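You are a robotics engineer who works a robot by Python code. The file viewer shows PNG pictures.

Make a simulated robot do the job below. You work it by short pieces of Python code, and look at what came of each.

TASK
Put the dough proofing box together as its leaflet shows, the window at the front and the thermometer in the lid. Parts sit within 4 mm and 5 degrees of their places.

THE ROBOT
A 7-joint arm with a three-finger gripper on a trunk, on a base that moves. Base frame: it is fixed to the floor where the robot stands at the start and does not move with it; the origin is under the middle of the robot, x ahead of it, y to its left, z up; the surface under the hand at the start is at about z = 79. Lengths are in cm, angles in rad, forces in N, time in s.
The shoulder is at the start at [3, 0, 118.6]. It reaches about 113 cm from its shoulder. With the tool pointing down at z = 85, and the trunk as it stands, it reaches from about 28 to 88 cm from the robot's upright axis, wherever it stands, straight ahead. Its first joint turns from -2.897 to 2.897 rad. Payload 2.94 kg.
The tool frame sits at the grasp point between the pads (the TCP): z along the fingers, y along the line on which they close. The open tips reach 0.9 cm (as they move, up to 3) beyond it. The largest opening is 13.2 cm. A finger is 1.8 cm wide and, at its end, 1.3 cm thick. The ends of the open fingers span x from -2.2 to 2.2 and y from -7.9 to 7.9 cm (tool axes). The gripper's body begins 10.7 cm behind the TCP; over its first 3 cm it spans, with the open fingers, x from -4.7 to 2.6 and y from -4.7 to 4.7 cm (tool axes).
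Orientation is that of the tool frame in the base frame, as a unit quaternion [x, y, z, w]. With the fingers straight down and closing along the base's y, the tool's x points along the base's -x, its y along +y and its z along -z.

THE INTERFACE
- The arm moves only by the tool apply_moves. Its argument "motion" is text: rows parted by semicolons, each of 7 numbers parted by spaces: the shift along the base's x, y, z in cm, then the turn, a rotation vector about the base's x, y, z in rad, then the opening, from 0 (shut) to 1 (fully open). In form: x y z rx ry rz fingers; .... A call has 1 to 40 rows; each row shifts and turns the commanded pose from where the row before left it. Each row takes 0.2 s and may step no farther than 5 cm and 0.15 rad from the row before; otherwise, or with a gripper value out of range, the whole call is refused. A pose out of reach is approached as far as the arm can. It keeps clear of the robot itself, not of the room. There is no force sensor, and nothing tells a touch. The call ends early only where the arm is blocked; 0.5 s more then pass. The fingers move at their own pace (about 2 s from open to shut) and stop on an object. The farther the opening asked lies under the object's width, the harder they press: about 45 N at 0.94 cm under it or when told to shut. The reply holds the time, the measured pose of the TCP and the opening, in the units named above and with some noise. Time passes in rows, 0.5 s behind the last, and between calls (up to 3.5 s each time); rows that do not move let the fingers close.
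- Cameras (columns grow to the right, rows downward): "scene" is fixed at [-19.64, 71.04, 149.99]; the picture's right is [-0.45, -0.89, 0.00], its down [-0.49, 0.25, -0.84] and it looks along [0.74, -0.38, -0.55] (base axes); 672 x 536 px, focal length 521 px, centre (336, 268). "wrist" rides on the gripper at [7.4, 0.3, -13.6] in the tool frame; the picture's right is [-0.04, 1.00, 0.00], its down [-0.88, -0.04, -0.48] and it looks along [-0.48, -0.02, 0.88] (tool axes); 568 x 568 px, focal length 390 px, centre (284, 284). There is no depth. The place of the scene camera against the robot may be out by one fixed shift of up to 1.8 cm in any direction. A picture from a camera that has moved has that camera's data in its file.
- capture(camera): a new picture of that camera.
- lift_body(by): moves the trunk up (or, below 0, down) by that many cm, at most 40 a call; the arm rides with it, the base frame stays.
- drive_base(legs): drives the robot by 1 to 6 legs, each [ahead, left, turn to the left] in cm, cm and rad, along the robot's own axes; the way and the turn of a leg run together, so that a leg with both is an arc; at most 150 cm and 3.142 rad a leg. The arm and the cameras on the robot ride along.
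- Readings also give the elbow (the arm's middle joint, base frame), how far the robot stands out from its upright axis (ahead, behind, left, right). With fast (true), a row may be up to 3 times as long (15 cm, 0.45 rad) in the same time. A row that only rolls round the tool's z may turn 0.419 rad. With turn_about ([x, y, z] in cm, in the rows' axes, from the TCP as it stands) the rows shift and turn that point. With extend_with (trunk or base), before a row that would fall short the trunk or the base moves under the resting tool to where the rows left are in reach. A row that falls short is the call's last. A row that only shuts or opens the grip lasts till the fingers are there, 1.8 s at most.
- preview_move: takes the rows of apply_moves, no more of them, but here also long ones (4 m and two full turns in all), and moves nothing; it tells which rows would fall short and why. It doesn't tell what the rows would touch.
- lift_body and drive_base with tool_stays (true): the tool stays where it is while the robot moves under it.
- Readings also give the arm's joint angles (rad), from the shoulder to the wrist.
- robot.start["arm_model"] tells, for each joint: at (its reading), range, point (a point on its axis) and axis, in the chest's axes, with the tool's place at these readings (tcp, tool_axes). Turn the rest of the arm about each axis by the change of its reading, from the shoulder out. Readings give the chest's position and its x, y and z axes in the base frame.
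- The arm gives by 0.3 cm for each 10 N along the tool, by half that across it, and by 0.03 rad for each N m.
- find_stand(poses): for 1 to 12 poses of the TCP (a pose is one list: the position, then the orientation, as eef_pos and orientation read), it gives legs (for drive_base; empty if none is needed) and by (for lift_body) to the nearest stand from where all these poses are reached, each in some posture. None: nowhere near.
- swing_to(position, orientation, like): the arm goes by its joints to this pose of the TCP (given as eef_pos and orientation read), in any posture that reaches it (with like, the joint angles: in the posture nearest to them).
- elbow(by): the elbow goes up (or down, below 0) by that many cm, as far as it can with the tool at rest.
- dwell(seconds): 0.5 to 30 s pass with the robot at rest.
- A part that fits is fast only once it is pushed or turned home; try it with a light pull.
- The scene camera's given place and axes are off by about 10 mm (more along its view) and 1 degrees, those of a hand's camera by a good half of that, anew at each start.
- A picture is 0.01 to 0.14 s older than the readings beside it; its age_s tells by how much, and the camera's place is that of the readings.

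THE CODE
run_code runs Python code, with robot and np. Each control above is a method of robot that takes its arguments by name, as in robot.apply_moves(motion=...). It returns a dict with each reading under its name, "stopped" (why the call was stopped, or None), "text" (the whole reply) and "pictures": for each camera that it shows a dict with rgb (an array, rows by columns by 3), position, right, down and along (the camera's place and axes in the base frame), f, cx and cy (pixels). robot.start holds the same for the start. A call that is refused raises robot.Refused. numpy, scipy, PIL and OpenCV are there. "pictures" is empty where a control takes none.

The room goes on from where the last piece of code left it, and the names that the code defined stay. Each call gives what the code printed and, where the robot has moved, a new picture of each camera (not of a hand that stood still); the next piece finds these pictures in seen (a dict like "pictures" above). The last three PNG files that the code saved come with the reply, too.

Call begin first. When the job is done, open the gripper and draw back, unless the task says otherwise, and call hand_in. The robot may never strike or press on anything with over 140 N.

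Request:
begin()

```text
The code runs in /workdir/runs/start0.
t: 0.0
eef_pos: [49.68, 4.09, 114.42]
orientation: [0.0, 1.0, 0.0, -0.001]
opening: 13.22
joint angles: [-0.084, -0.031, 0.326, 1.866, 0.0, 0.977, 0.084]
elbow: [12.75, 0.98, 161.32]
trunk travel left (down, up): [-25.0, 29.0]
robot x, y, heading: [0.19, -0.3, 0.001]
stands out: [55.0, 27.0, 27.7, 27.0]
chest position: [0.24, 0.07, 118.67]
chest axes: [[1.0, 0.0, -0.0034], [0.0, 1.0, -0.0012], [0.0034, 0.0012, 1.0]]
at 0 s; pictures: scene, wrist
```

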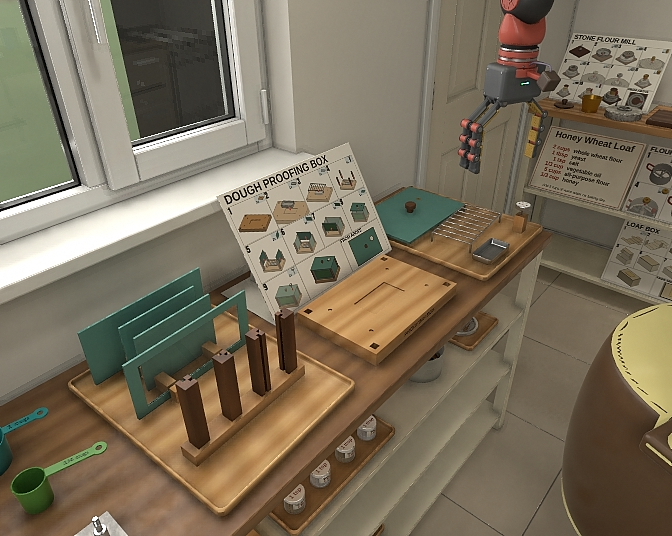

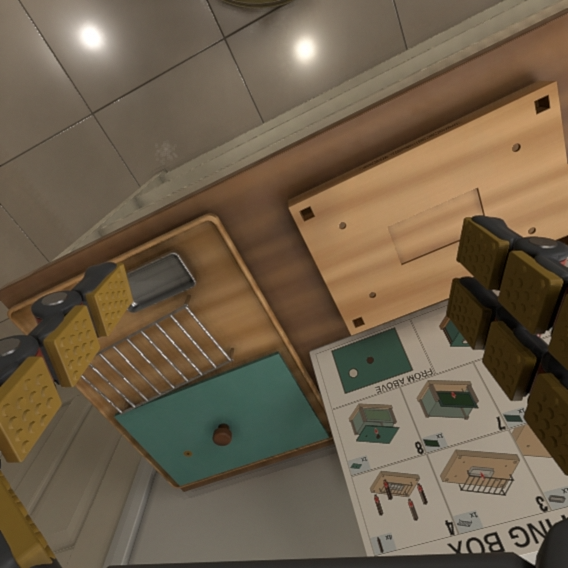

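```python
import numpy as np, cv2
from PIL import Image
s=robot.start
for k,v in s.items():
    if k!='pictures': print(k, v)
for c,p in s['pictures'].items():
    print(c,{k:v for k,v in p.items() if k!='rgb'})
def crop(p,x0,y0,x1,y1,sc,name):
    im=Image.fromarray(p['rgb'] if isinstance(p,dict) else p).crop((x0,y0,x1,y1)).resize((int((x1-x0)*sc),int((y1-y0)*sc)),Image.LANCZOS); im.save(name)
crop(s['pictures']['scene'],200,130,420,330,5,'a.png')
crop(s['pictures']['scene'],50,250,370,520,4,'b.png')
crop(s['pictures']['scene'],290,170,560,380,4,'c.png')
print([m for m in dir(robot) if not m.startswith('_')])
```

```text
stopped None
text t: 0.0
eef_pos: [49.68, 4.09, 114.42]
orientation: [0.0, 1.0, 0.0, -0.001]
opening: 13.22
joint angles: [-0.084, -0.031, 0.326, 1.866, 0.0, 0.977, 0.084]
elbow: [12.75, 0.98, 161.32]
trunk travel left (down, up): [-25.0, 29.0]
robot x, y, heading: [0.19, -0.3, 0.001]
stands out: [55.0, 27.0, 27.7, 27.0]
chest position: [0.24, 0.07, 118.67]
chest axes: [[1.0, 0.0, -0.0034], [0.0, 1.0, -0.0012], [0.0034, 0.0012, 1.0]]
t 0.0
eef_pos [49.68, 4.09, 114.42]
orientation [0.0, 1.0, 0.0, -0.001]
opening 13.22
joint angles [-0.084, -0.031, 0.326, 1.866, 0.0, 0.977, 0.084]
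elbow [12.75, 0.98, 161.32]
trunk travel left (down, up) [-25.0, 29.0]
robot x, y, heading [0.19, -0.3, 0.001]
stands out [55.0, 27.0, 27.7, 27.0]
chest position [0.24, 0.07, 118.67]
chest axes [[1.0, 0.0, -0.0034], [0.0, 1.0, -0.0012], [0.0034, 0.0012, 1.0]]
arm_model {'at': [-0.08447, -0.03072, 0.32603, 1.86646, 0.0, 0.97756, 0.0843], 'range': [[-2.86234, 2.86234], [-1.46608, 2.05949], [-0.45379, 1.65806], [0.03491, 2.56563], [-2.86234, 2.86234], [-2.00713, 2.00713], [-3.00197, 3.00197]], 'point': [[2.66, -0.12, -17.68], [2.6, -0.14, 0.12], [1.83, -0.23, 22.46], [12.21, 0.63, 42.68], [25.46, 1.76, 38.82], [48.74, 3.74, 23.27], [48.78, 3.75, 16.27]], 'axis': [[0.0034, 0.0012, -1.0], [-0.0843, 0.9964, 0.0009], [-0.0843, 0.9964, 0.0009], [-0.0843, 0.9964, 0.0009], [0.8294, 0.0707, -0.5542], [-0.0843, 0.9964, 0.0009], [0.0058, 0.0014, -1.0]], 'slides': [False, False, False, False, False, False, False], 'tcp': [48.9, 3.78, -3.53], 'tool_axes': [[-1.0, -0.0001, -0.0058], [-0.0001, 1.0, 0.0014], [0.0058, 0.0014, -1.0]]}
scene {'position': array([-19.64,  71.04, 149.99]), 'right': array([-0.4517, -0.8922,  0.    ]), 'down': array([-0.4908,  0.2485, -0.8351]), 'along': array([ 0.745 , -0.3772, -0.5501]), 'f': 521.2, 'cx': 336.0, 'cy': 268.0, 'age_s': 0.119}
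wrist {'position': array([ 42.22,   4.42, 128.23]), 'right': array([ 0.0432,  0.9991, -0.0012]), 'down': array([ 0.8801, -0.0374,  0.4733]), 'along': array([ 0.4728, -0.0215, -0.8809]), 'f': 389.9, 'cx': 284.0, 'cy': 284.0, 'age_s': 0.112}
['Refused', 'start']
at 0 s; pictures: a.png, b.png, c.png
```

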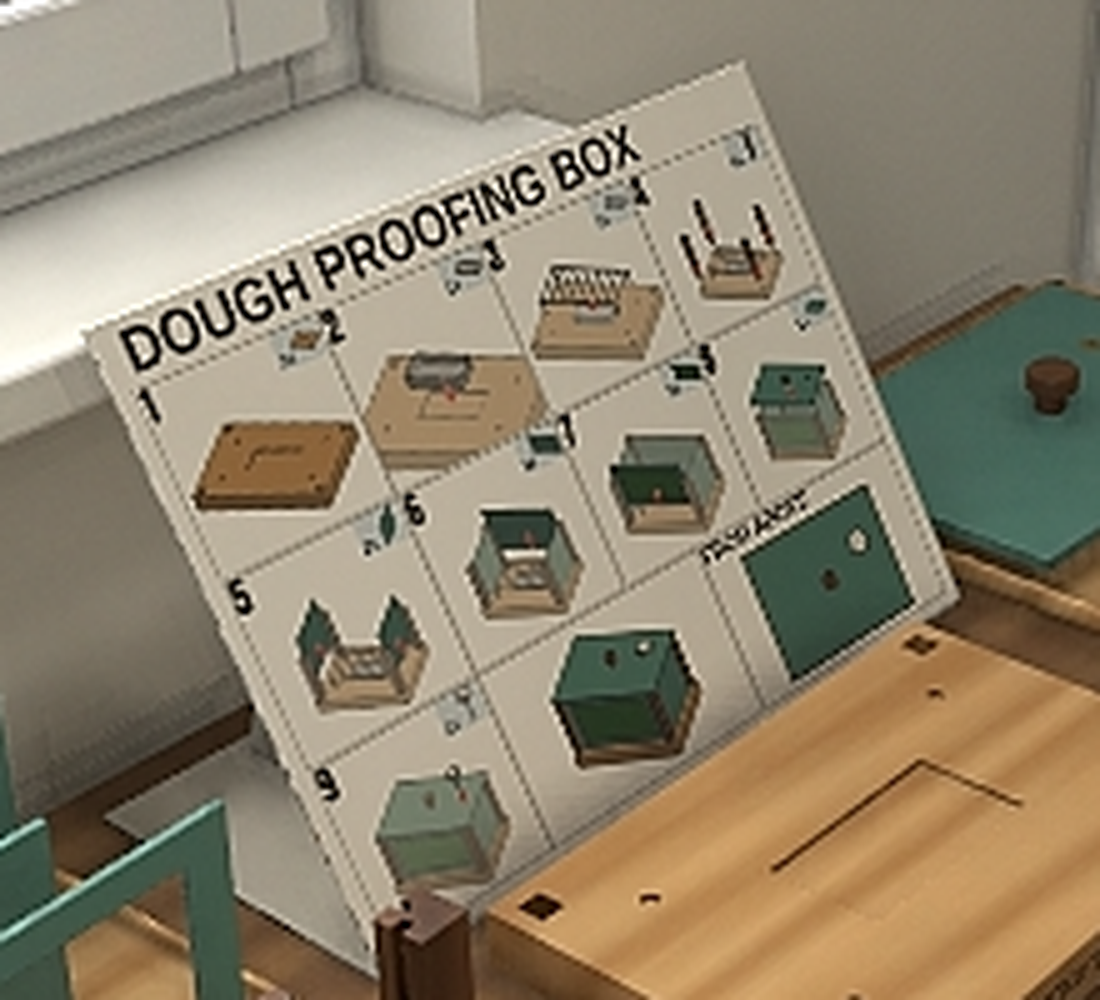

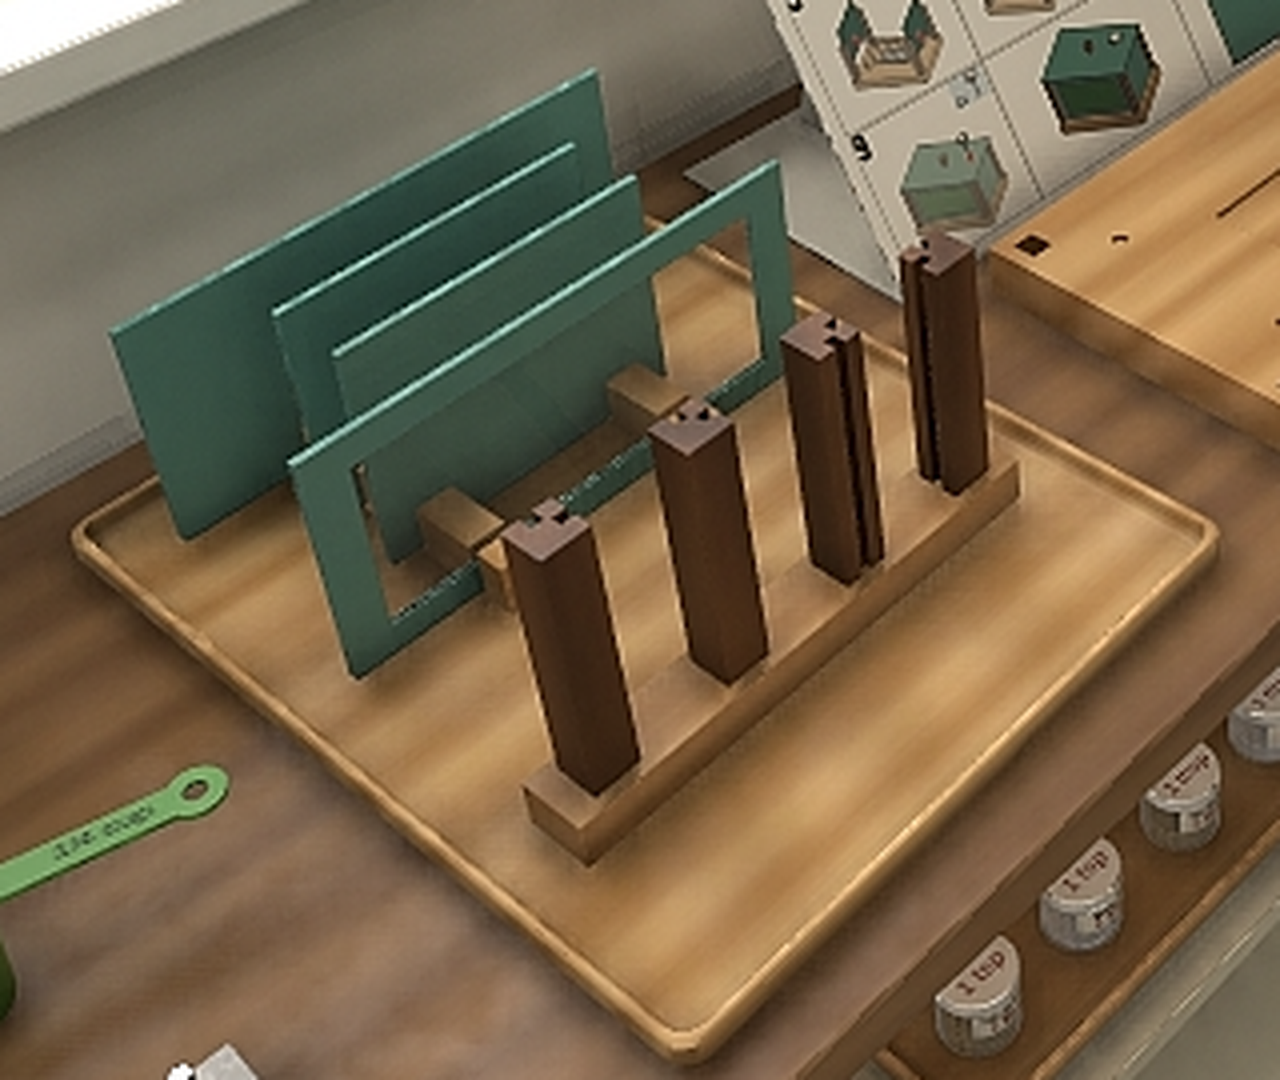

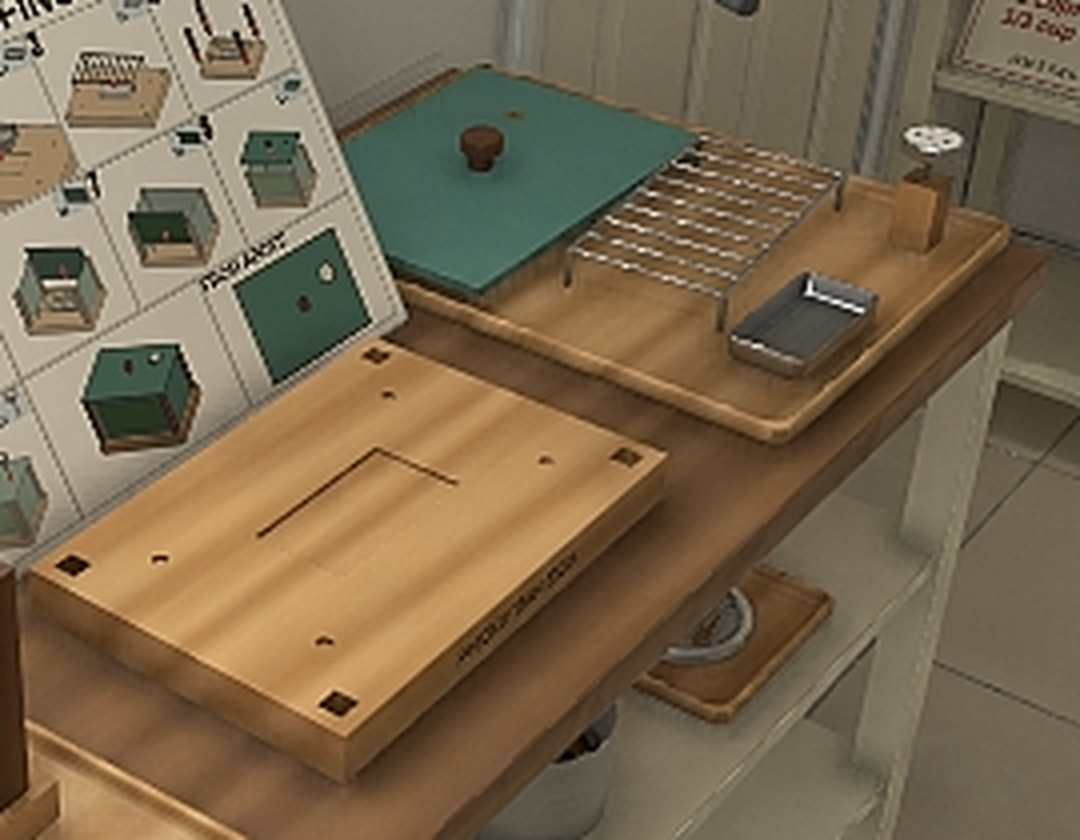

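```python
from scipy.spatial.transform import Rotation as R
np.set_printoptions(precision=2,suppress=True,linewidth=160)
def ray(p,u,v):
    d=np.array(p['along'])+(u-p['cx'])/p['f']*np.array(p['right'])+(v-p['cy'])/p['f']*np.array(p['down'])
    return np.array(p['position'],float),d/np.linalg.norm(d)
def onz(p,u,v,z):
    o,d=ray(p,u,v); return o+d*(z-o[2])/d[2]
def proj(p,X):
    X=np.asarray(X,float); d=X-np.array(p['position'])
    z=d@np.array(p['along'])
    return np.stack([p['cx']+p['f']*(d@np.array(p['right']))/z,p['cy']+p['f']*(d@np.array(p['down']))/z],-1)
def tri(obs):
    A=np.zeros((3,3));b=np.zeros(3)
    for p,u,v in obs:
        o,d=ray(p,u,v);M=np.eye(3)-np.outer(d,d);A+=M;b+=M@o
    X=np.linalg.solve(A,b)
    return X,[np.round(proj(p,X)-[u,v],1) for p,u,v in obs]
S0=s['pictures']['scene'];W0=s['pictures']['wrist']
# base corner holes
for a,b in [((384,258.5),(358,322)),((447,284),(307,213)),((375,346),(542,104)),((410,206.5),(222,434))]:
    print(tri([(S0,*a),(W0,*b)]))
for nm,uv,z in [('postA',(187,383),95),('postD',(285,312),95),('backL',(78,333),92),('backR',(199,267),92),('winL',(123,366),92),('winR',(244,291),92),('trayL1',(68,385),80),('trayL2',(221,515),80),('trayL3',(354,384),80),('edge',(551,236),79),('edge2',(250,520),79),('thermo',(523,205),88),('leaf tl',(217,196),103),('leaf tr',(349,142),103),('leaf br',(391,249),79)]:
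    print(nm,onz(S0,*uv,z))
```

```text
(array([71.69, 12.69, 82.79]), [array([-3.7, -3.7]), array([-4.5, -8.1])])
(array([56.07,  5.77, 82.43]), [array([-5. , -2.6]), array([-6.4, -8.4])])
(array([45.27, 30.79, 82.61]), [array([-4.8, -3.4]), array([-6.1, -8.9])])
(array([92.  , -8.36, 83.26]), [array([-3. , -3.9]), array([-2.9, -8.6])])
postA [37.71 66.   95.  ]
postD [46.62 47.21 95.  ]
backL [60.79 79.5  92.  ]
backR [71.78 55.9  92.  ]
winL [49.03 73.84 92.  ]
winR [59.7  50.42 92.  ]
trayL1 [62.64 84.07 80.  ]
trayL2 [25.65 66.41 80.  ]
trayL3 [39.34 37.5  80.  ]
edge [ 64.15 -37.19  79.  ]
edge2 [23.69 62.87 79.  ]
thermo [ 69.   -29.34  88.  ]
leaf tl [ 79.36  48.58 103.  ]
leaf tr [ 95.39   9.03 103.  ]
leaf br [78.07  5.41 79.  ]
at 0 s; pictures: none, as the robot has not moved
```

```python
r=robot.drive_base(legs=[[0,0,0.39],[9,0,0]])
print(r['text'])
for i in range(4):
    r=robot.capture(camera='wrist'); 
    print(r.keys() if i==0 else '', r['pictures']['wrist']['position'], r['pictures']['wrist']['along'].tolist())
print(r['text'])
```

```text
t: 2.9
eef_pos: [52.73, 26.38, 114.37]
orientation: [-0.196, 0.981, -0.002, -0.001]
opening: 13.22
joint angles: [-0.086, -0.028, 0.326, 1.864, -0.002, 0.979, 0.086]
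elbow: [19.97, 8.92, 161.09]
trunk travel left (down, up): [-25.0, 29.0]
robot x, y, heading: [8.39, 3.25, 0.394]
stands out: [55.2, 28.6, 27.7, 27.0]
chest position: [8.69, 3.71, 118.47]
chest axes: [[0.9237, 0.3831, -0.0041], [-0.3831, 0.9237, -0.0012], [0.0033, 0.0027, 1.0]]
dict_keys(['stopped', 'text', 'taken', 'pictures']) [ 45.9   24.01 128.15] [0.4433, 0.1606, -0.8818]
 [ 45.9   24.01 128.15] [0.4433, 0.1606, -0.8818]
 [ 45.9   24.01 128.15] [0.4433, 0.1606, -0.8818]
 [ 45.9   24.01 128.15] [0.4433, 0.1606, -0.8818]
taken
at 3 s; pictures: scene, wrist
```

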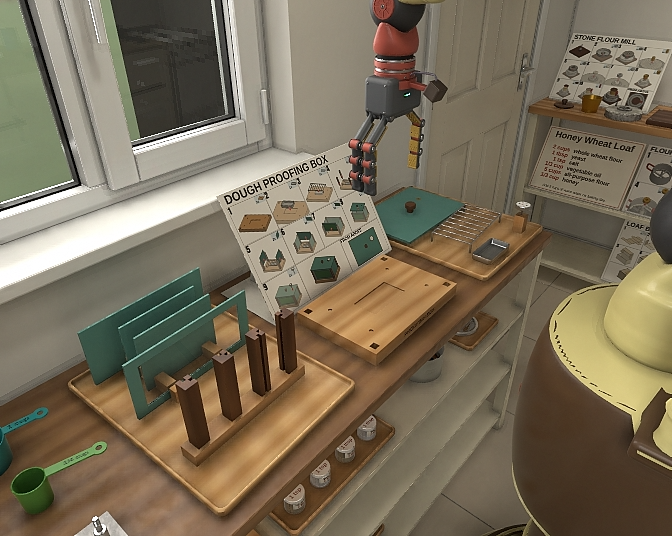

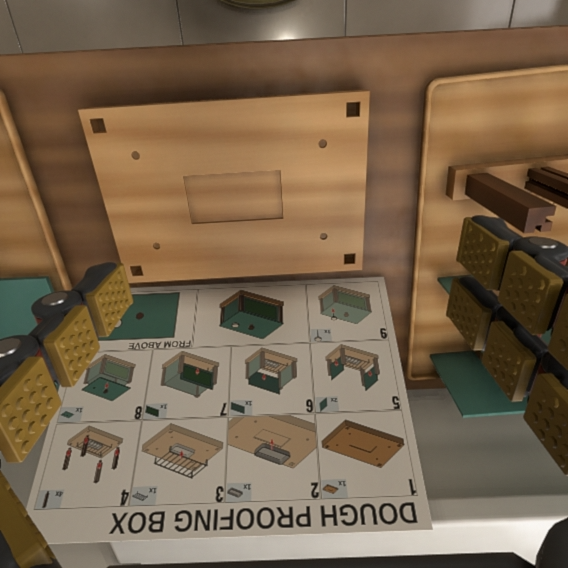

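```python
TH=0.40
def Rz(a): return R.from_rotvec([0,0,a])
def B2W(b): return Rz(TH).apply(np.array(b,float))
def W2B(w): return Rz(-TH).apply(np.array(w,float))
RD=R.from_matrix([[-1,0,0],[0,1,0],[0,0,-1]])
def ori(yaw=0,pitch=0,roll=0):
    # yaw about z in bench frame; pitch>0 tips the fingers toward the hand's forward (away from camera side)
    return Rz(TH+yaw)*R.from_rotvec([0,-pitch,0])*R.from_rotvec([roll,0,0])*RD
ST={'r':None,'grip':1.0}
def upd(r):
    ST['r']=r; return r
def pose():
    r=ST['r']; return np.array(r['eef_pos'],float),R.from_quat(r['orientation'])
def rows_to(p0,R0,p1,R1,g,step=4.0,astep=0.12,nmin=1):
    d=p1-p0; rv=(R1*R0.inv()).as_rotvec()
    n=max(nmin,int(np.ceil(np.linalg.norm(d)/step)),int(np.ceil(np.linalg.norm(rv)/astep)))
    return [list(d/n)+list(rv/n)+[g]]*n
def fmt(rows): return '; '.join(' '.join('%.5f'%x for x in r) for r in rows)
def status():
    p,Rm=pose(); r=ST['r']
    e=(Rz(-TH)*Rm*RD.inv()).as_euler('ZYX')
    print('t',r['t'],'B',W2B(p),'yaw %.3f pitch %.3f roll %.3f'%(e[0],-e[1],e[2]),'open',r['opening'],'q',r['joint angles'],'stopped',r['stopped'])
upd(robot.dwell(seconds=0.5)); status()
for i in range(4):
    r=robot.dwell(seconds=0.5); print(r['eef_pos'],r['orientation'],r['robot x, y, heading'])
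W1=seen['wrist']
for a,b in [((217,196),(432,529)),((349,142),(20,543))]:
    X,e=tri([(S0,*a),(W1,*b)]);print(W2B(X),e)
print(W2B(onz(W1,384,277,79)))
crop(np.rot90(W1['rgb'],2).copy(),120,10,568,300,3,'a.png')
```

```text
t 3.5 B [ 58.72   3.68 114.65] yaw -0.006 pitch -0.003 roll -0.004 open 13.22 q [-0.086, -0.03, 0.326, 1.866, -0.002, 0.979, 0.086] stopped None
[52.63, 26.25, 114.66] [-0.196, 0.981, -0.002, -0.001] [8.36, 3.24, 0.394]
[52.64, 26.26, 114.66] [-0.196, 0.981, -0.002, -0.001] [8.36, 3.24, 0.394]
[52.65, 26.26, 114.65] [-0.196, 0.981, -0.002, -0.001] [8.37, 3.24, 0.394]
[52.64, 26.26, 114.65] [-0.196, 0.981, -0.002, -0.001] [8.37, 3.24, 0.394]
[ 89.23  16.21 105.81] [array([-2.2, -5. ]), array([ -2.5, -13.1])]
[ 84.6  -19.68 108.37] [array([-1.8, -5.3]), array([  5.7, -17.9])]
[77.44 17.06 79.  ]
at 5 s; pictures: scene, wrist, a.png
```

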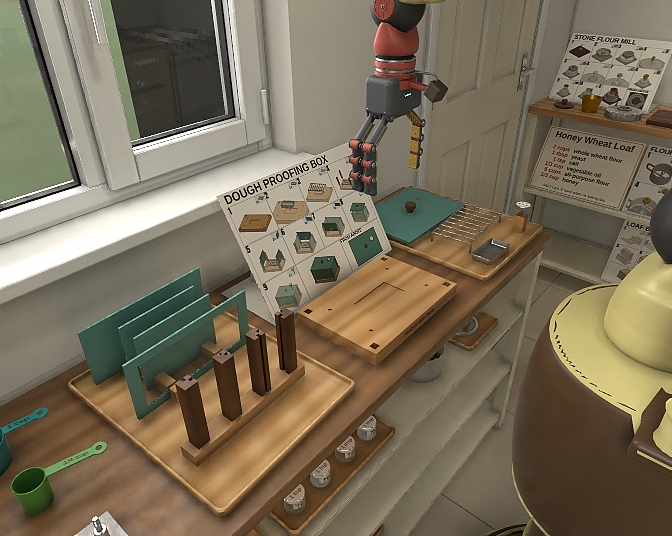

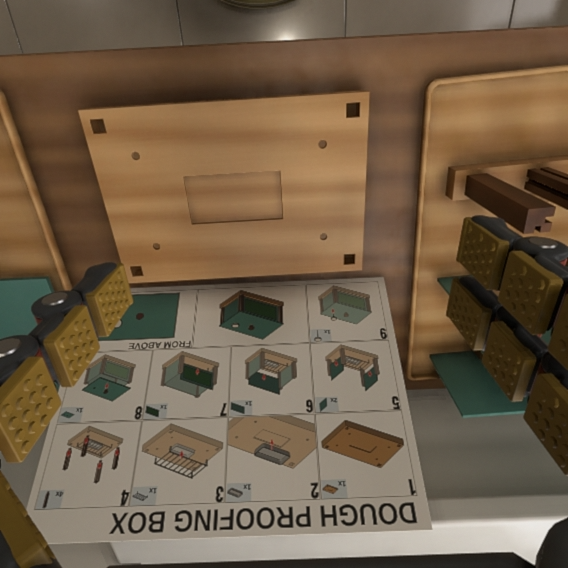

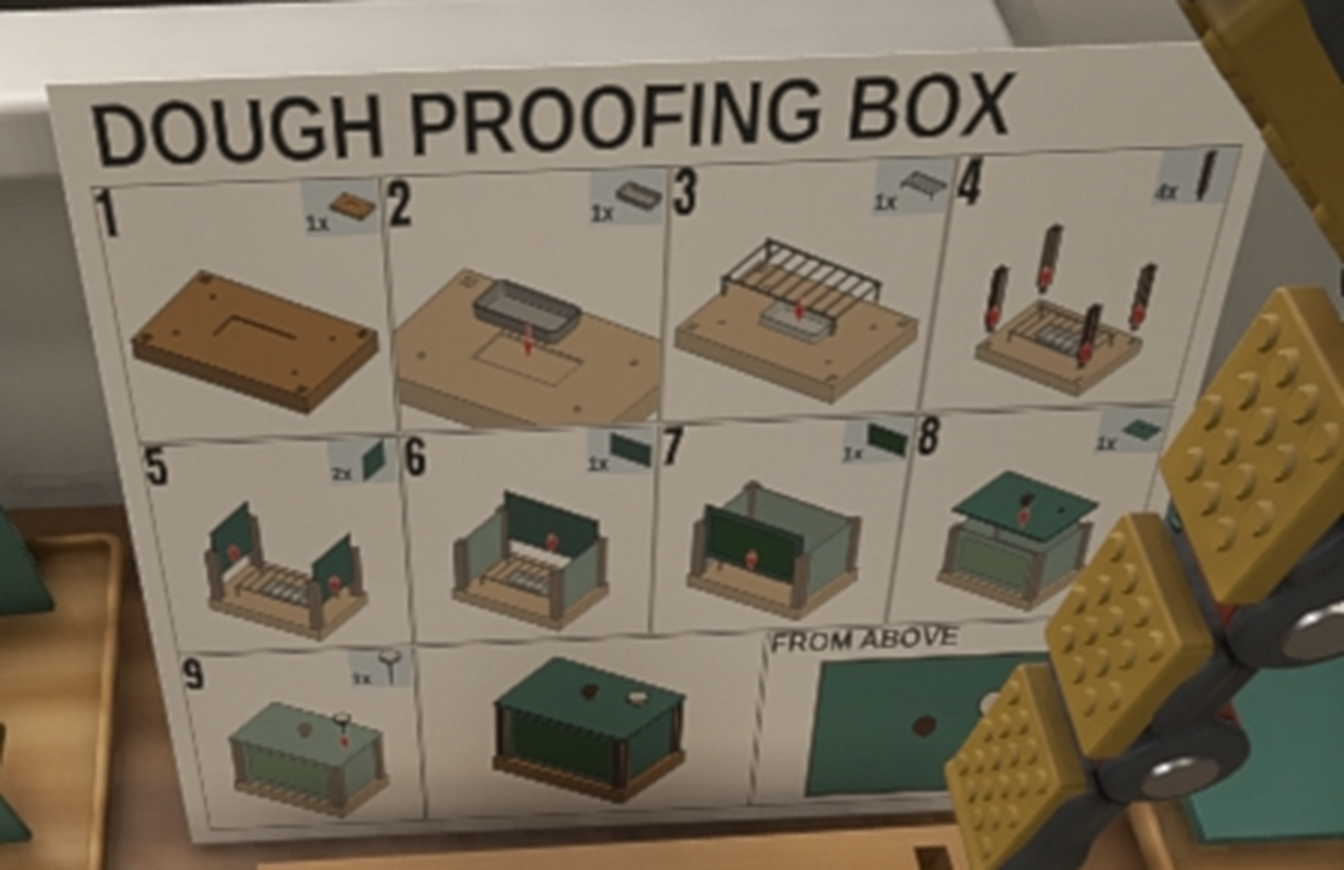

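```python
PICS=[]
def mv(rows,**k):
    out=None
    for i in range(0,len(rows),40):
        out=robot.apply_moves(motion=fmt(rows[i:i+40]),**k); upd(out)
        if out['stopped']: print('STOPPED',out['stopped']); break
    return out
def goto(b,Rm=None,g=None,step=4.0,astep=0.12,fix=0,quiet=False):
    p0,R0=pose()
    if g is not None: ST['grip']=g
    if Rm is None: Rm=ST.get('R',R0)
    ST['R']=Rm; ST['b']=np.array(b,float)
    p1=B2W(b)
    r=mv(rows_to(p0,R0,p1,Rm,ST['grip'],step,astep))
    for i in range(fix):
        if r['stopped']: break
        p0,R0=pose()
        if np.linalg.norm(p0-p1)<0.04 and (Rm*R0.inv()).magnitude()<0.003: break
        r=mv(rows_to(p0,R0,p1,Rm,ST['grip'],step,astep))
    if not quiet: status()
    return r
def snap(name=None,wait=True):
    if wait: upd(robot.dwell(seconds=0.5))
    p=dict(robot.capture(camera='wrist')['pictures']['wrist'])
    p['tcp']=np.array(ST['r']['eef_pos'],float); p['quat']=np.array(ST['r']['orientation'],float); p['id']=len(PICS); p['open']=ST['r']['opening']; p['q']=ST['r']['joint angles']
    PICS.append(p)
    if name: Image.fromarray(np.rot90(p['rgb'],2).copy()).resize((1136,1136),Image.LANCZOS).save(name)
    print('pic',p['id'])
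    return p
goto([74,7,102],ori(0,0.5)); snap('a.png')
goto([74,-9,102],ori(0,0.5)); snap('b.png')
goto([71,-6,95],ori(0,0.45)); snap('c.png')
print(ST['r']['text'])
```

```text
t 7.1 B [ 73.98   7.11 101.76] yaw 0.000 pitch 0.495 roll 0.003 open 13.22 q [-0.148, 0.119, 0.572, 1.775, -0.354, 0.19, 0.475] stopped None
pic 0
t 9.5 B [ 73.75  -9.05 102.33] yaw -0.000 pitch 0.500 roll 0.004 open 13.22 q [0.178, 0.106, 0.588, 1.759, 0.449, 0.211, -0.602] stopped None
pic 1
t 11.2 B [70.97 -6.11 94.93] yaw 0.002 pitch 0.454 roll -0.006 open 13.22 q [0.119, 0.124, 0.719, 1.756, 0.518, 0.101, -0.632] stopped None
pic 2
t: 11.7
eef_pos: [67.79, 22.01, 94.94]
orientation: [-0.194, 0.955, 0.042, 0.221]
opening: 13.22
joint angles: [0.12, 0.124, 0.721, 1.754, 0.518, 0.103, -0.632]
elbow: [32.43, 10.43, 152.76]
trunk travel left (down, up): [-25.0, 29.0]
robot x, y, heading: [8.36, 3.24, 0.394]
stands out: [64.4, 28.6, 27.5, 27.0]
chest position: [8.76, 3.74, 118.54]
chest axes: [[0.9237, 0.3832, -0.0043], [-0.3832, 0.9237, -0.0005], [0.0038, 0.0021, 1.0]]
at 12 s; pictures: scene, wrist, a.png, b.png, c.png
```

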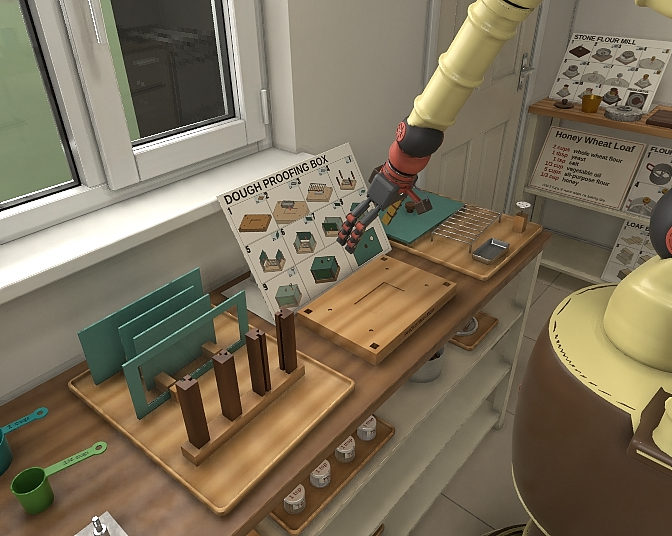

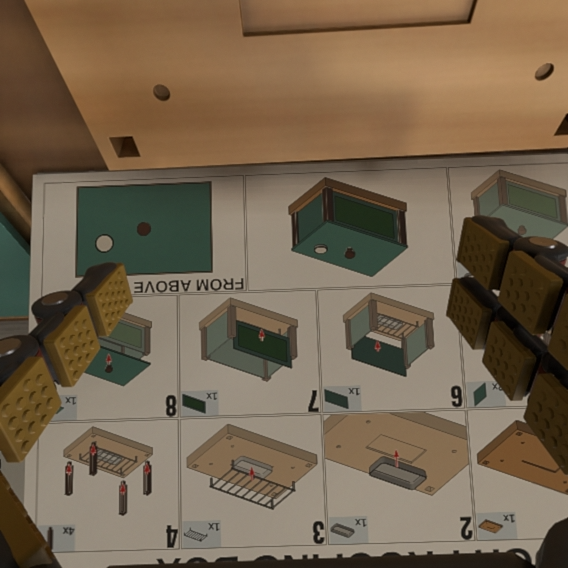

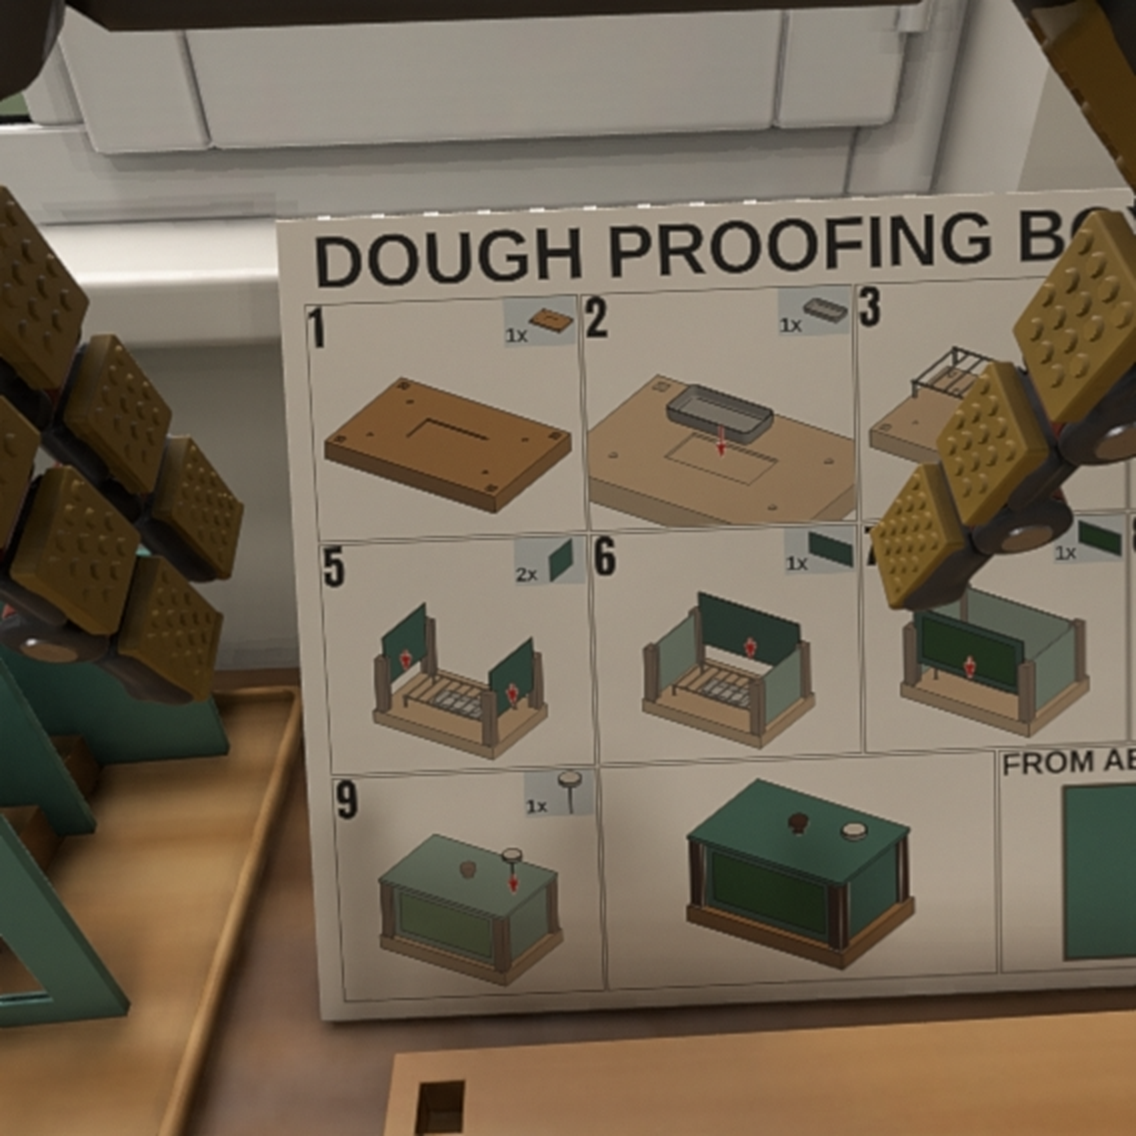

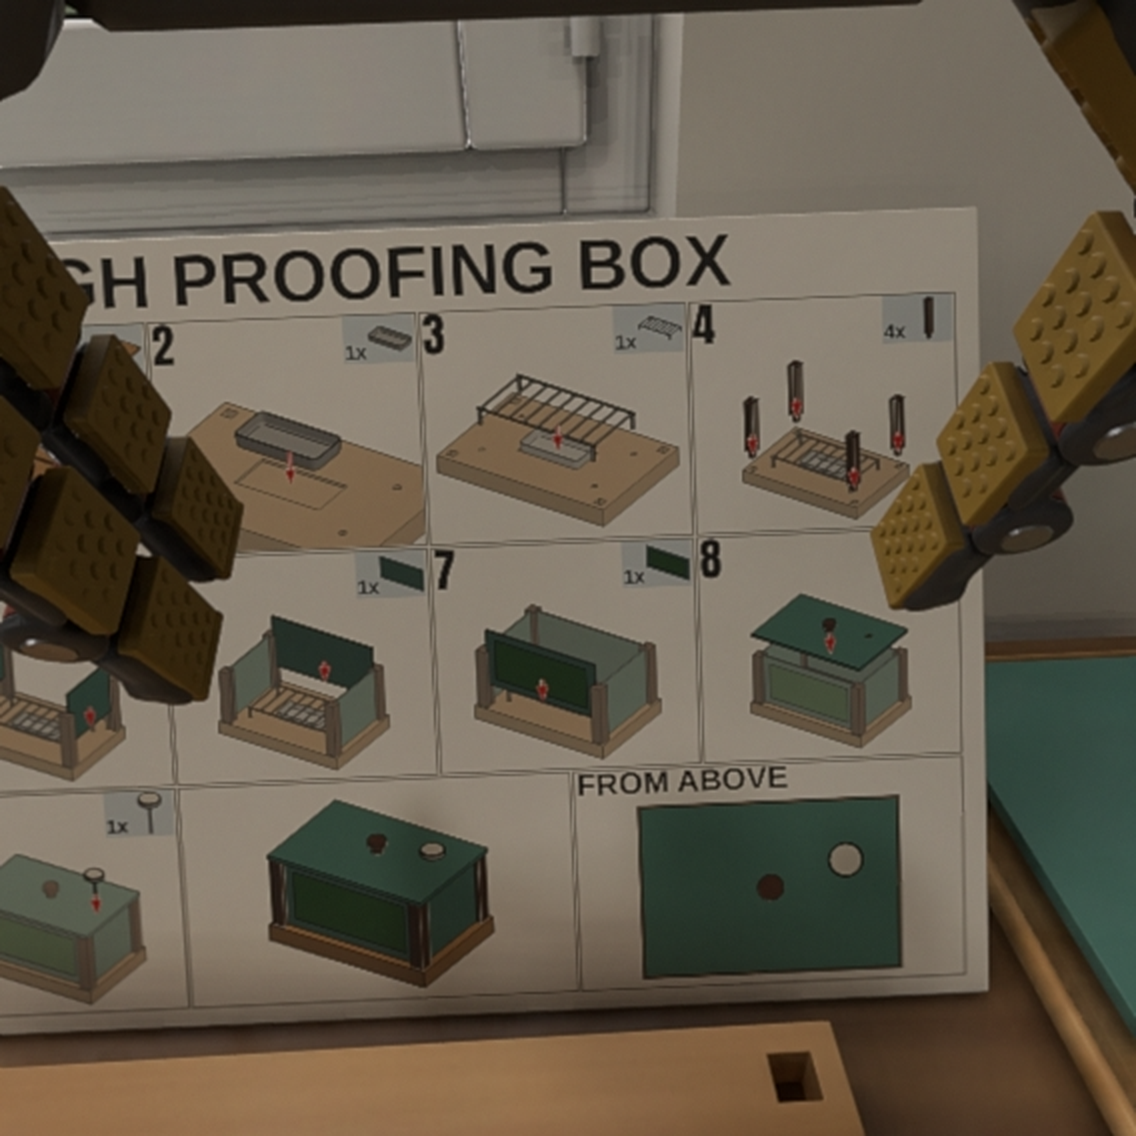

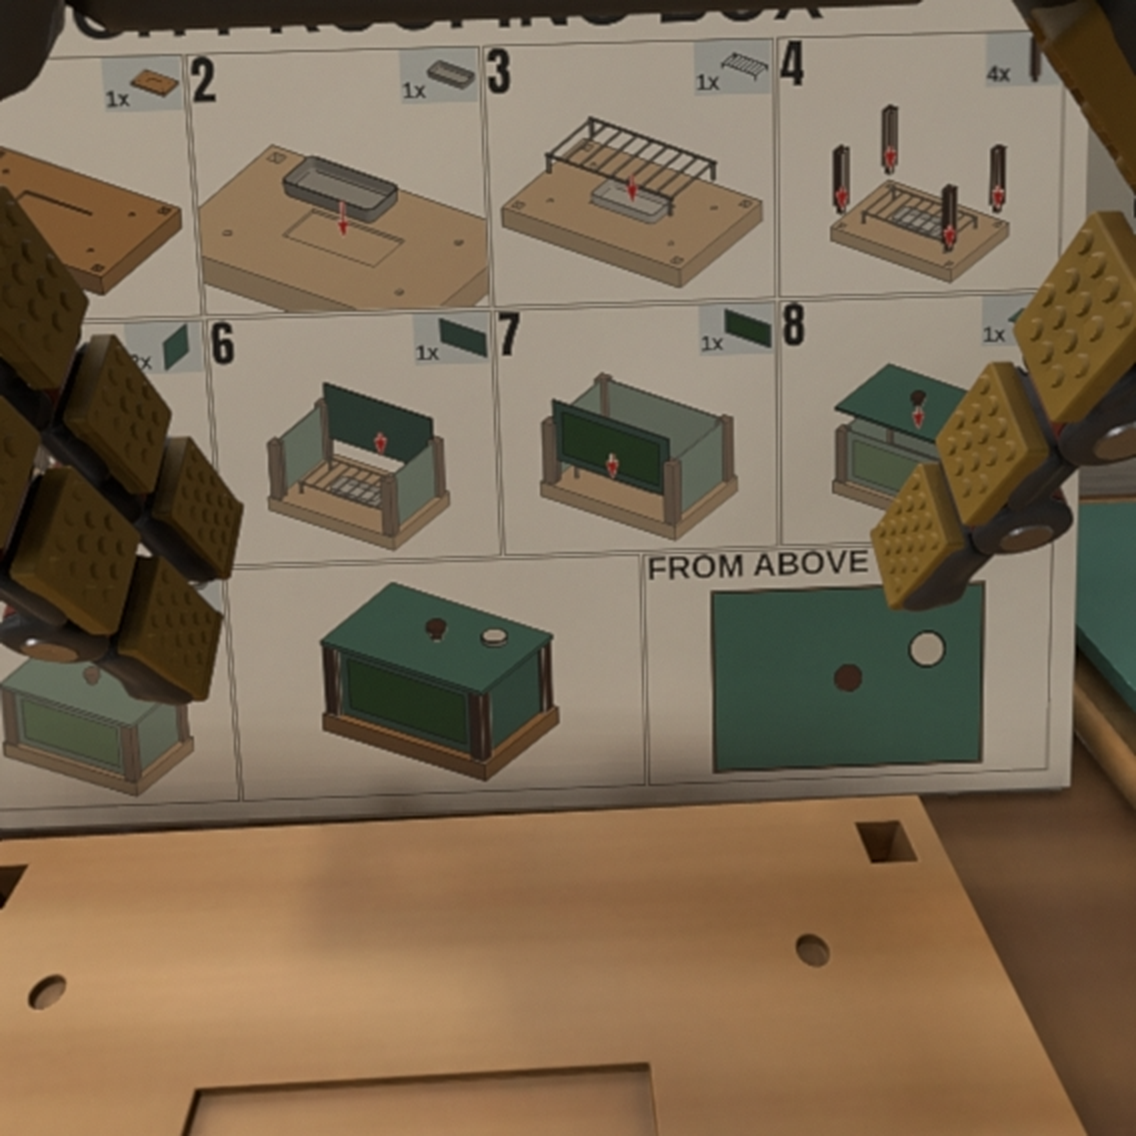

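```python
C=np.array([62,-2.5,82.])
goto([62,-3,103],ori(0,0))
cal=[]
for yaw,pit,rol,back,z in [(0,0,0,3,100),(0,-0.35,0,-4,102),(0.8,0,0,3,103),(1.57,0,0,4,104),(1.57,-0.35,0,-2,104),(2.4,-0.15,0,2,104),(0.7,-0.2,0.0,0,100),(-0.8,0,0,3,103),(-1.57,0,0,4,104),(-1.57,-0.35,0,-2,104),(-2.4,-0.15,0,2,104),(-0.7,-0.2,0,0,100),(0,0.25,0,7,97),(0,-0.15,0,1,95)]:
    b=[C[0]-back*np.cos(yaw),C[1]-back*np.sin(yaw),z]
    r=goto(b,ori(yaw,pit,rol))
    if r['stopped']: break
    upd(robot.dwell(seconds=0.5))
    cal.append(snap()['id'])
def sheet(ids,name,cols=3,sc=1.0,imgs=None):
    ims=imgs if imgs is not None else [PICS[i]['rgb'] for i in ids]
    h,w=ims[0].shape[:2]
    rows=(len(ims)+cols-1)//cols
    S=np.zeros((rows*h,cols*w,3),np.uint8)
    for k,im in enumerate(ims):
        im=im.copy(); cv2.putText(im,str(ids[k]),(5,25),0,0.8,(255,255,0),2)
        S[(k//cols)*h:(k//cols+1)*h,(k%cols)*w:(k%cols+1)*w]=im
    Image.fromarray(S).resize((int(cols*w*sc),int(rows*h*sc)),Image.LANCZOS).save(name)
sheet(cal,'a.png',4,0.7)
```

```text
t 12.9 B [ 62.04  -3.04 102.93] yaw -0.001 pitch 0.004 roll -0.003 open 13.22 q [0.052, 0.171, 0.365, 1.873, 0.0, 0.728, -0.058] stopped None
t 13.9 B [ 58.9   -2.47 100.04] yaw -0.001 pitch -0.007 roll 0.004 open 13.22 q [0.049, 0.148, 0.412, 1.941, 0.01, 0.646, -0.061] stopped None
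pic 3
t 16.0 B [ 66.11  -2.41 102.11] yaw -0.002 pitch -0.348 roll -0.006 open 13.22 q [0.031, 0.483, 0.271, 1.541, -0.017, 1.185, -0.026] stopped None
pic 4
t 19.0 B [ 60.    -4.69 103.19] yaw 0.807 pitch -0.002 roll 0.001 open 13.22 q [0.093, 0.131, 0.384, 1.906, 0.002, 0.721, -0.908] stopped None
pic 5
t 21.8 B [ 62.05  -6.55 104.14] yaw 1.575 pitch 0.003 roll 0.002 open 13.22 q [0.124, 0.162, 0.37, 1.848, 0.003, 0.759, -1.707] stopped None
pic 6
t 24.4 B [ 61.98  -0.31 103.99] yaw 1.566 pitch -0.349 roll -0.006 open 13.22 q [-0.182, 0.175, 0.403, 1.834, -0.469, 0.843, -1.056] stopped None
pic 7
t 27.7 B [ 63.46  -3.95 103.88] yaw 2.401 pitch -0.149 roll 0.005 open 13.22 q [0.016, 0.145, 0.353, 1.916, -0.176, 0.621, -2.286] stopped None
pic 8
t 32.7 B [ 62.07  -2.59 100.06] yaw 0.707 pitch -0.201 roll 0.002 open 13.22 q [-0.024, 0.281, 0.4, 1.751, -0.166, 0.869, -0.571] stopped None
pic 9
t 36.8 B [ 59.93  -0.29 102.95] yaw -0.801 pitch -0.000 roll -0.008 open 13.22 q [-0.003, 0.098, 0.44, 1.881, -0.007, 0.726, 0.803] stopped None
pic 10
t 40.1 B [ 62.05   1.49 103.98] yaw -1.575 pitch 0.006 roll 0.002 open 13.22 q [-0.04, 0.122, 0.426, 1.833, -0.007, 0.754, 1.613] stopped None
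pic 11
t 42.3 B [ 61.87  -4.36 103.96] yaw -1.568 pitch -0.351 roll 0.002 open 13.22 q [0.264, 0.169, 0.442, 1.782, 0.443, 0.89, 0.991] stopped None
pic 12
t 45.5 B [ 63.45  -1.13 104.03] yaw -2.399 pitch -0.145 roll 0.000 open 13.22 q [0.072, 0.119, 0.4, 1.883, 0.178, 0.644, 2.185] stopped None
pic 13
t 49.8 B [61.9  -2.35 99.96] yaw -0.701 pitch -0.208 roll -0.003 open 13.22 q [0.103, 0.274, 0.44, 1.714, 0.147, 0.888, 0.487] stopped None
pic 14
t 53.2 B [55.15 -2.56 96.91] yaw 0.004 pitch 0.251 roll -0.002 open 13.22 q [0.063, -0.087, 0.635, 2.112, 0.075, 0.227, -0.145] stopped None
pic 15
t 56.1 B [60.92 -2.66 95.03] yaw -0.000 pitch -0.152 roll -0.002 open 13.22 q [0.04, 0.288, 0.499, 1.731, -0.012, 0.77, -0.04] stopped None
pic 16
at 57 s; pictures: scene, wrist, a.png
```

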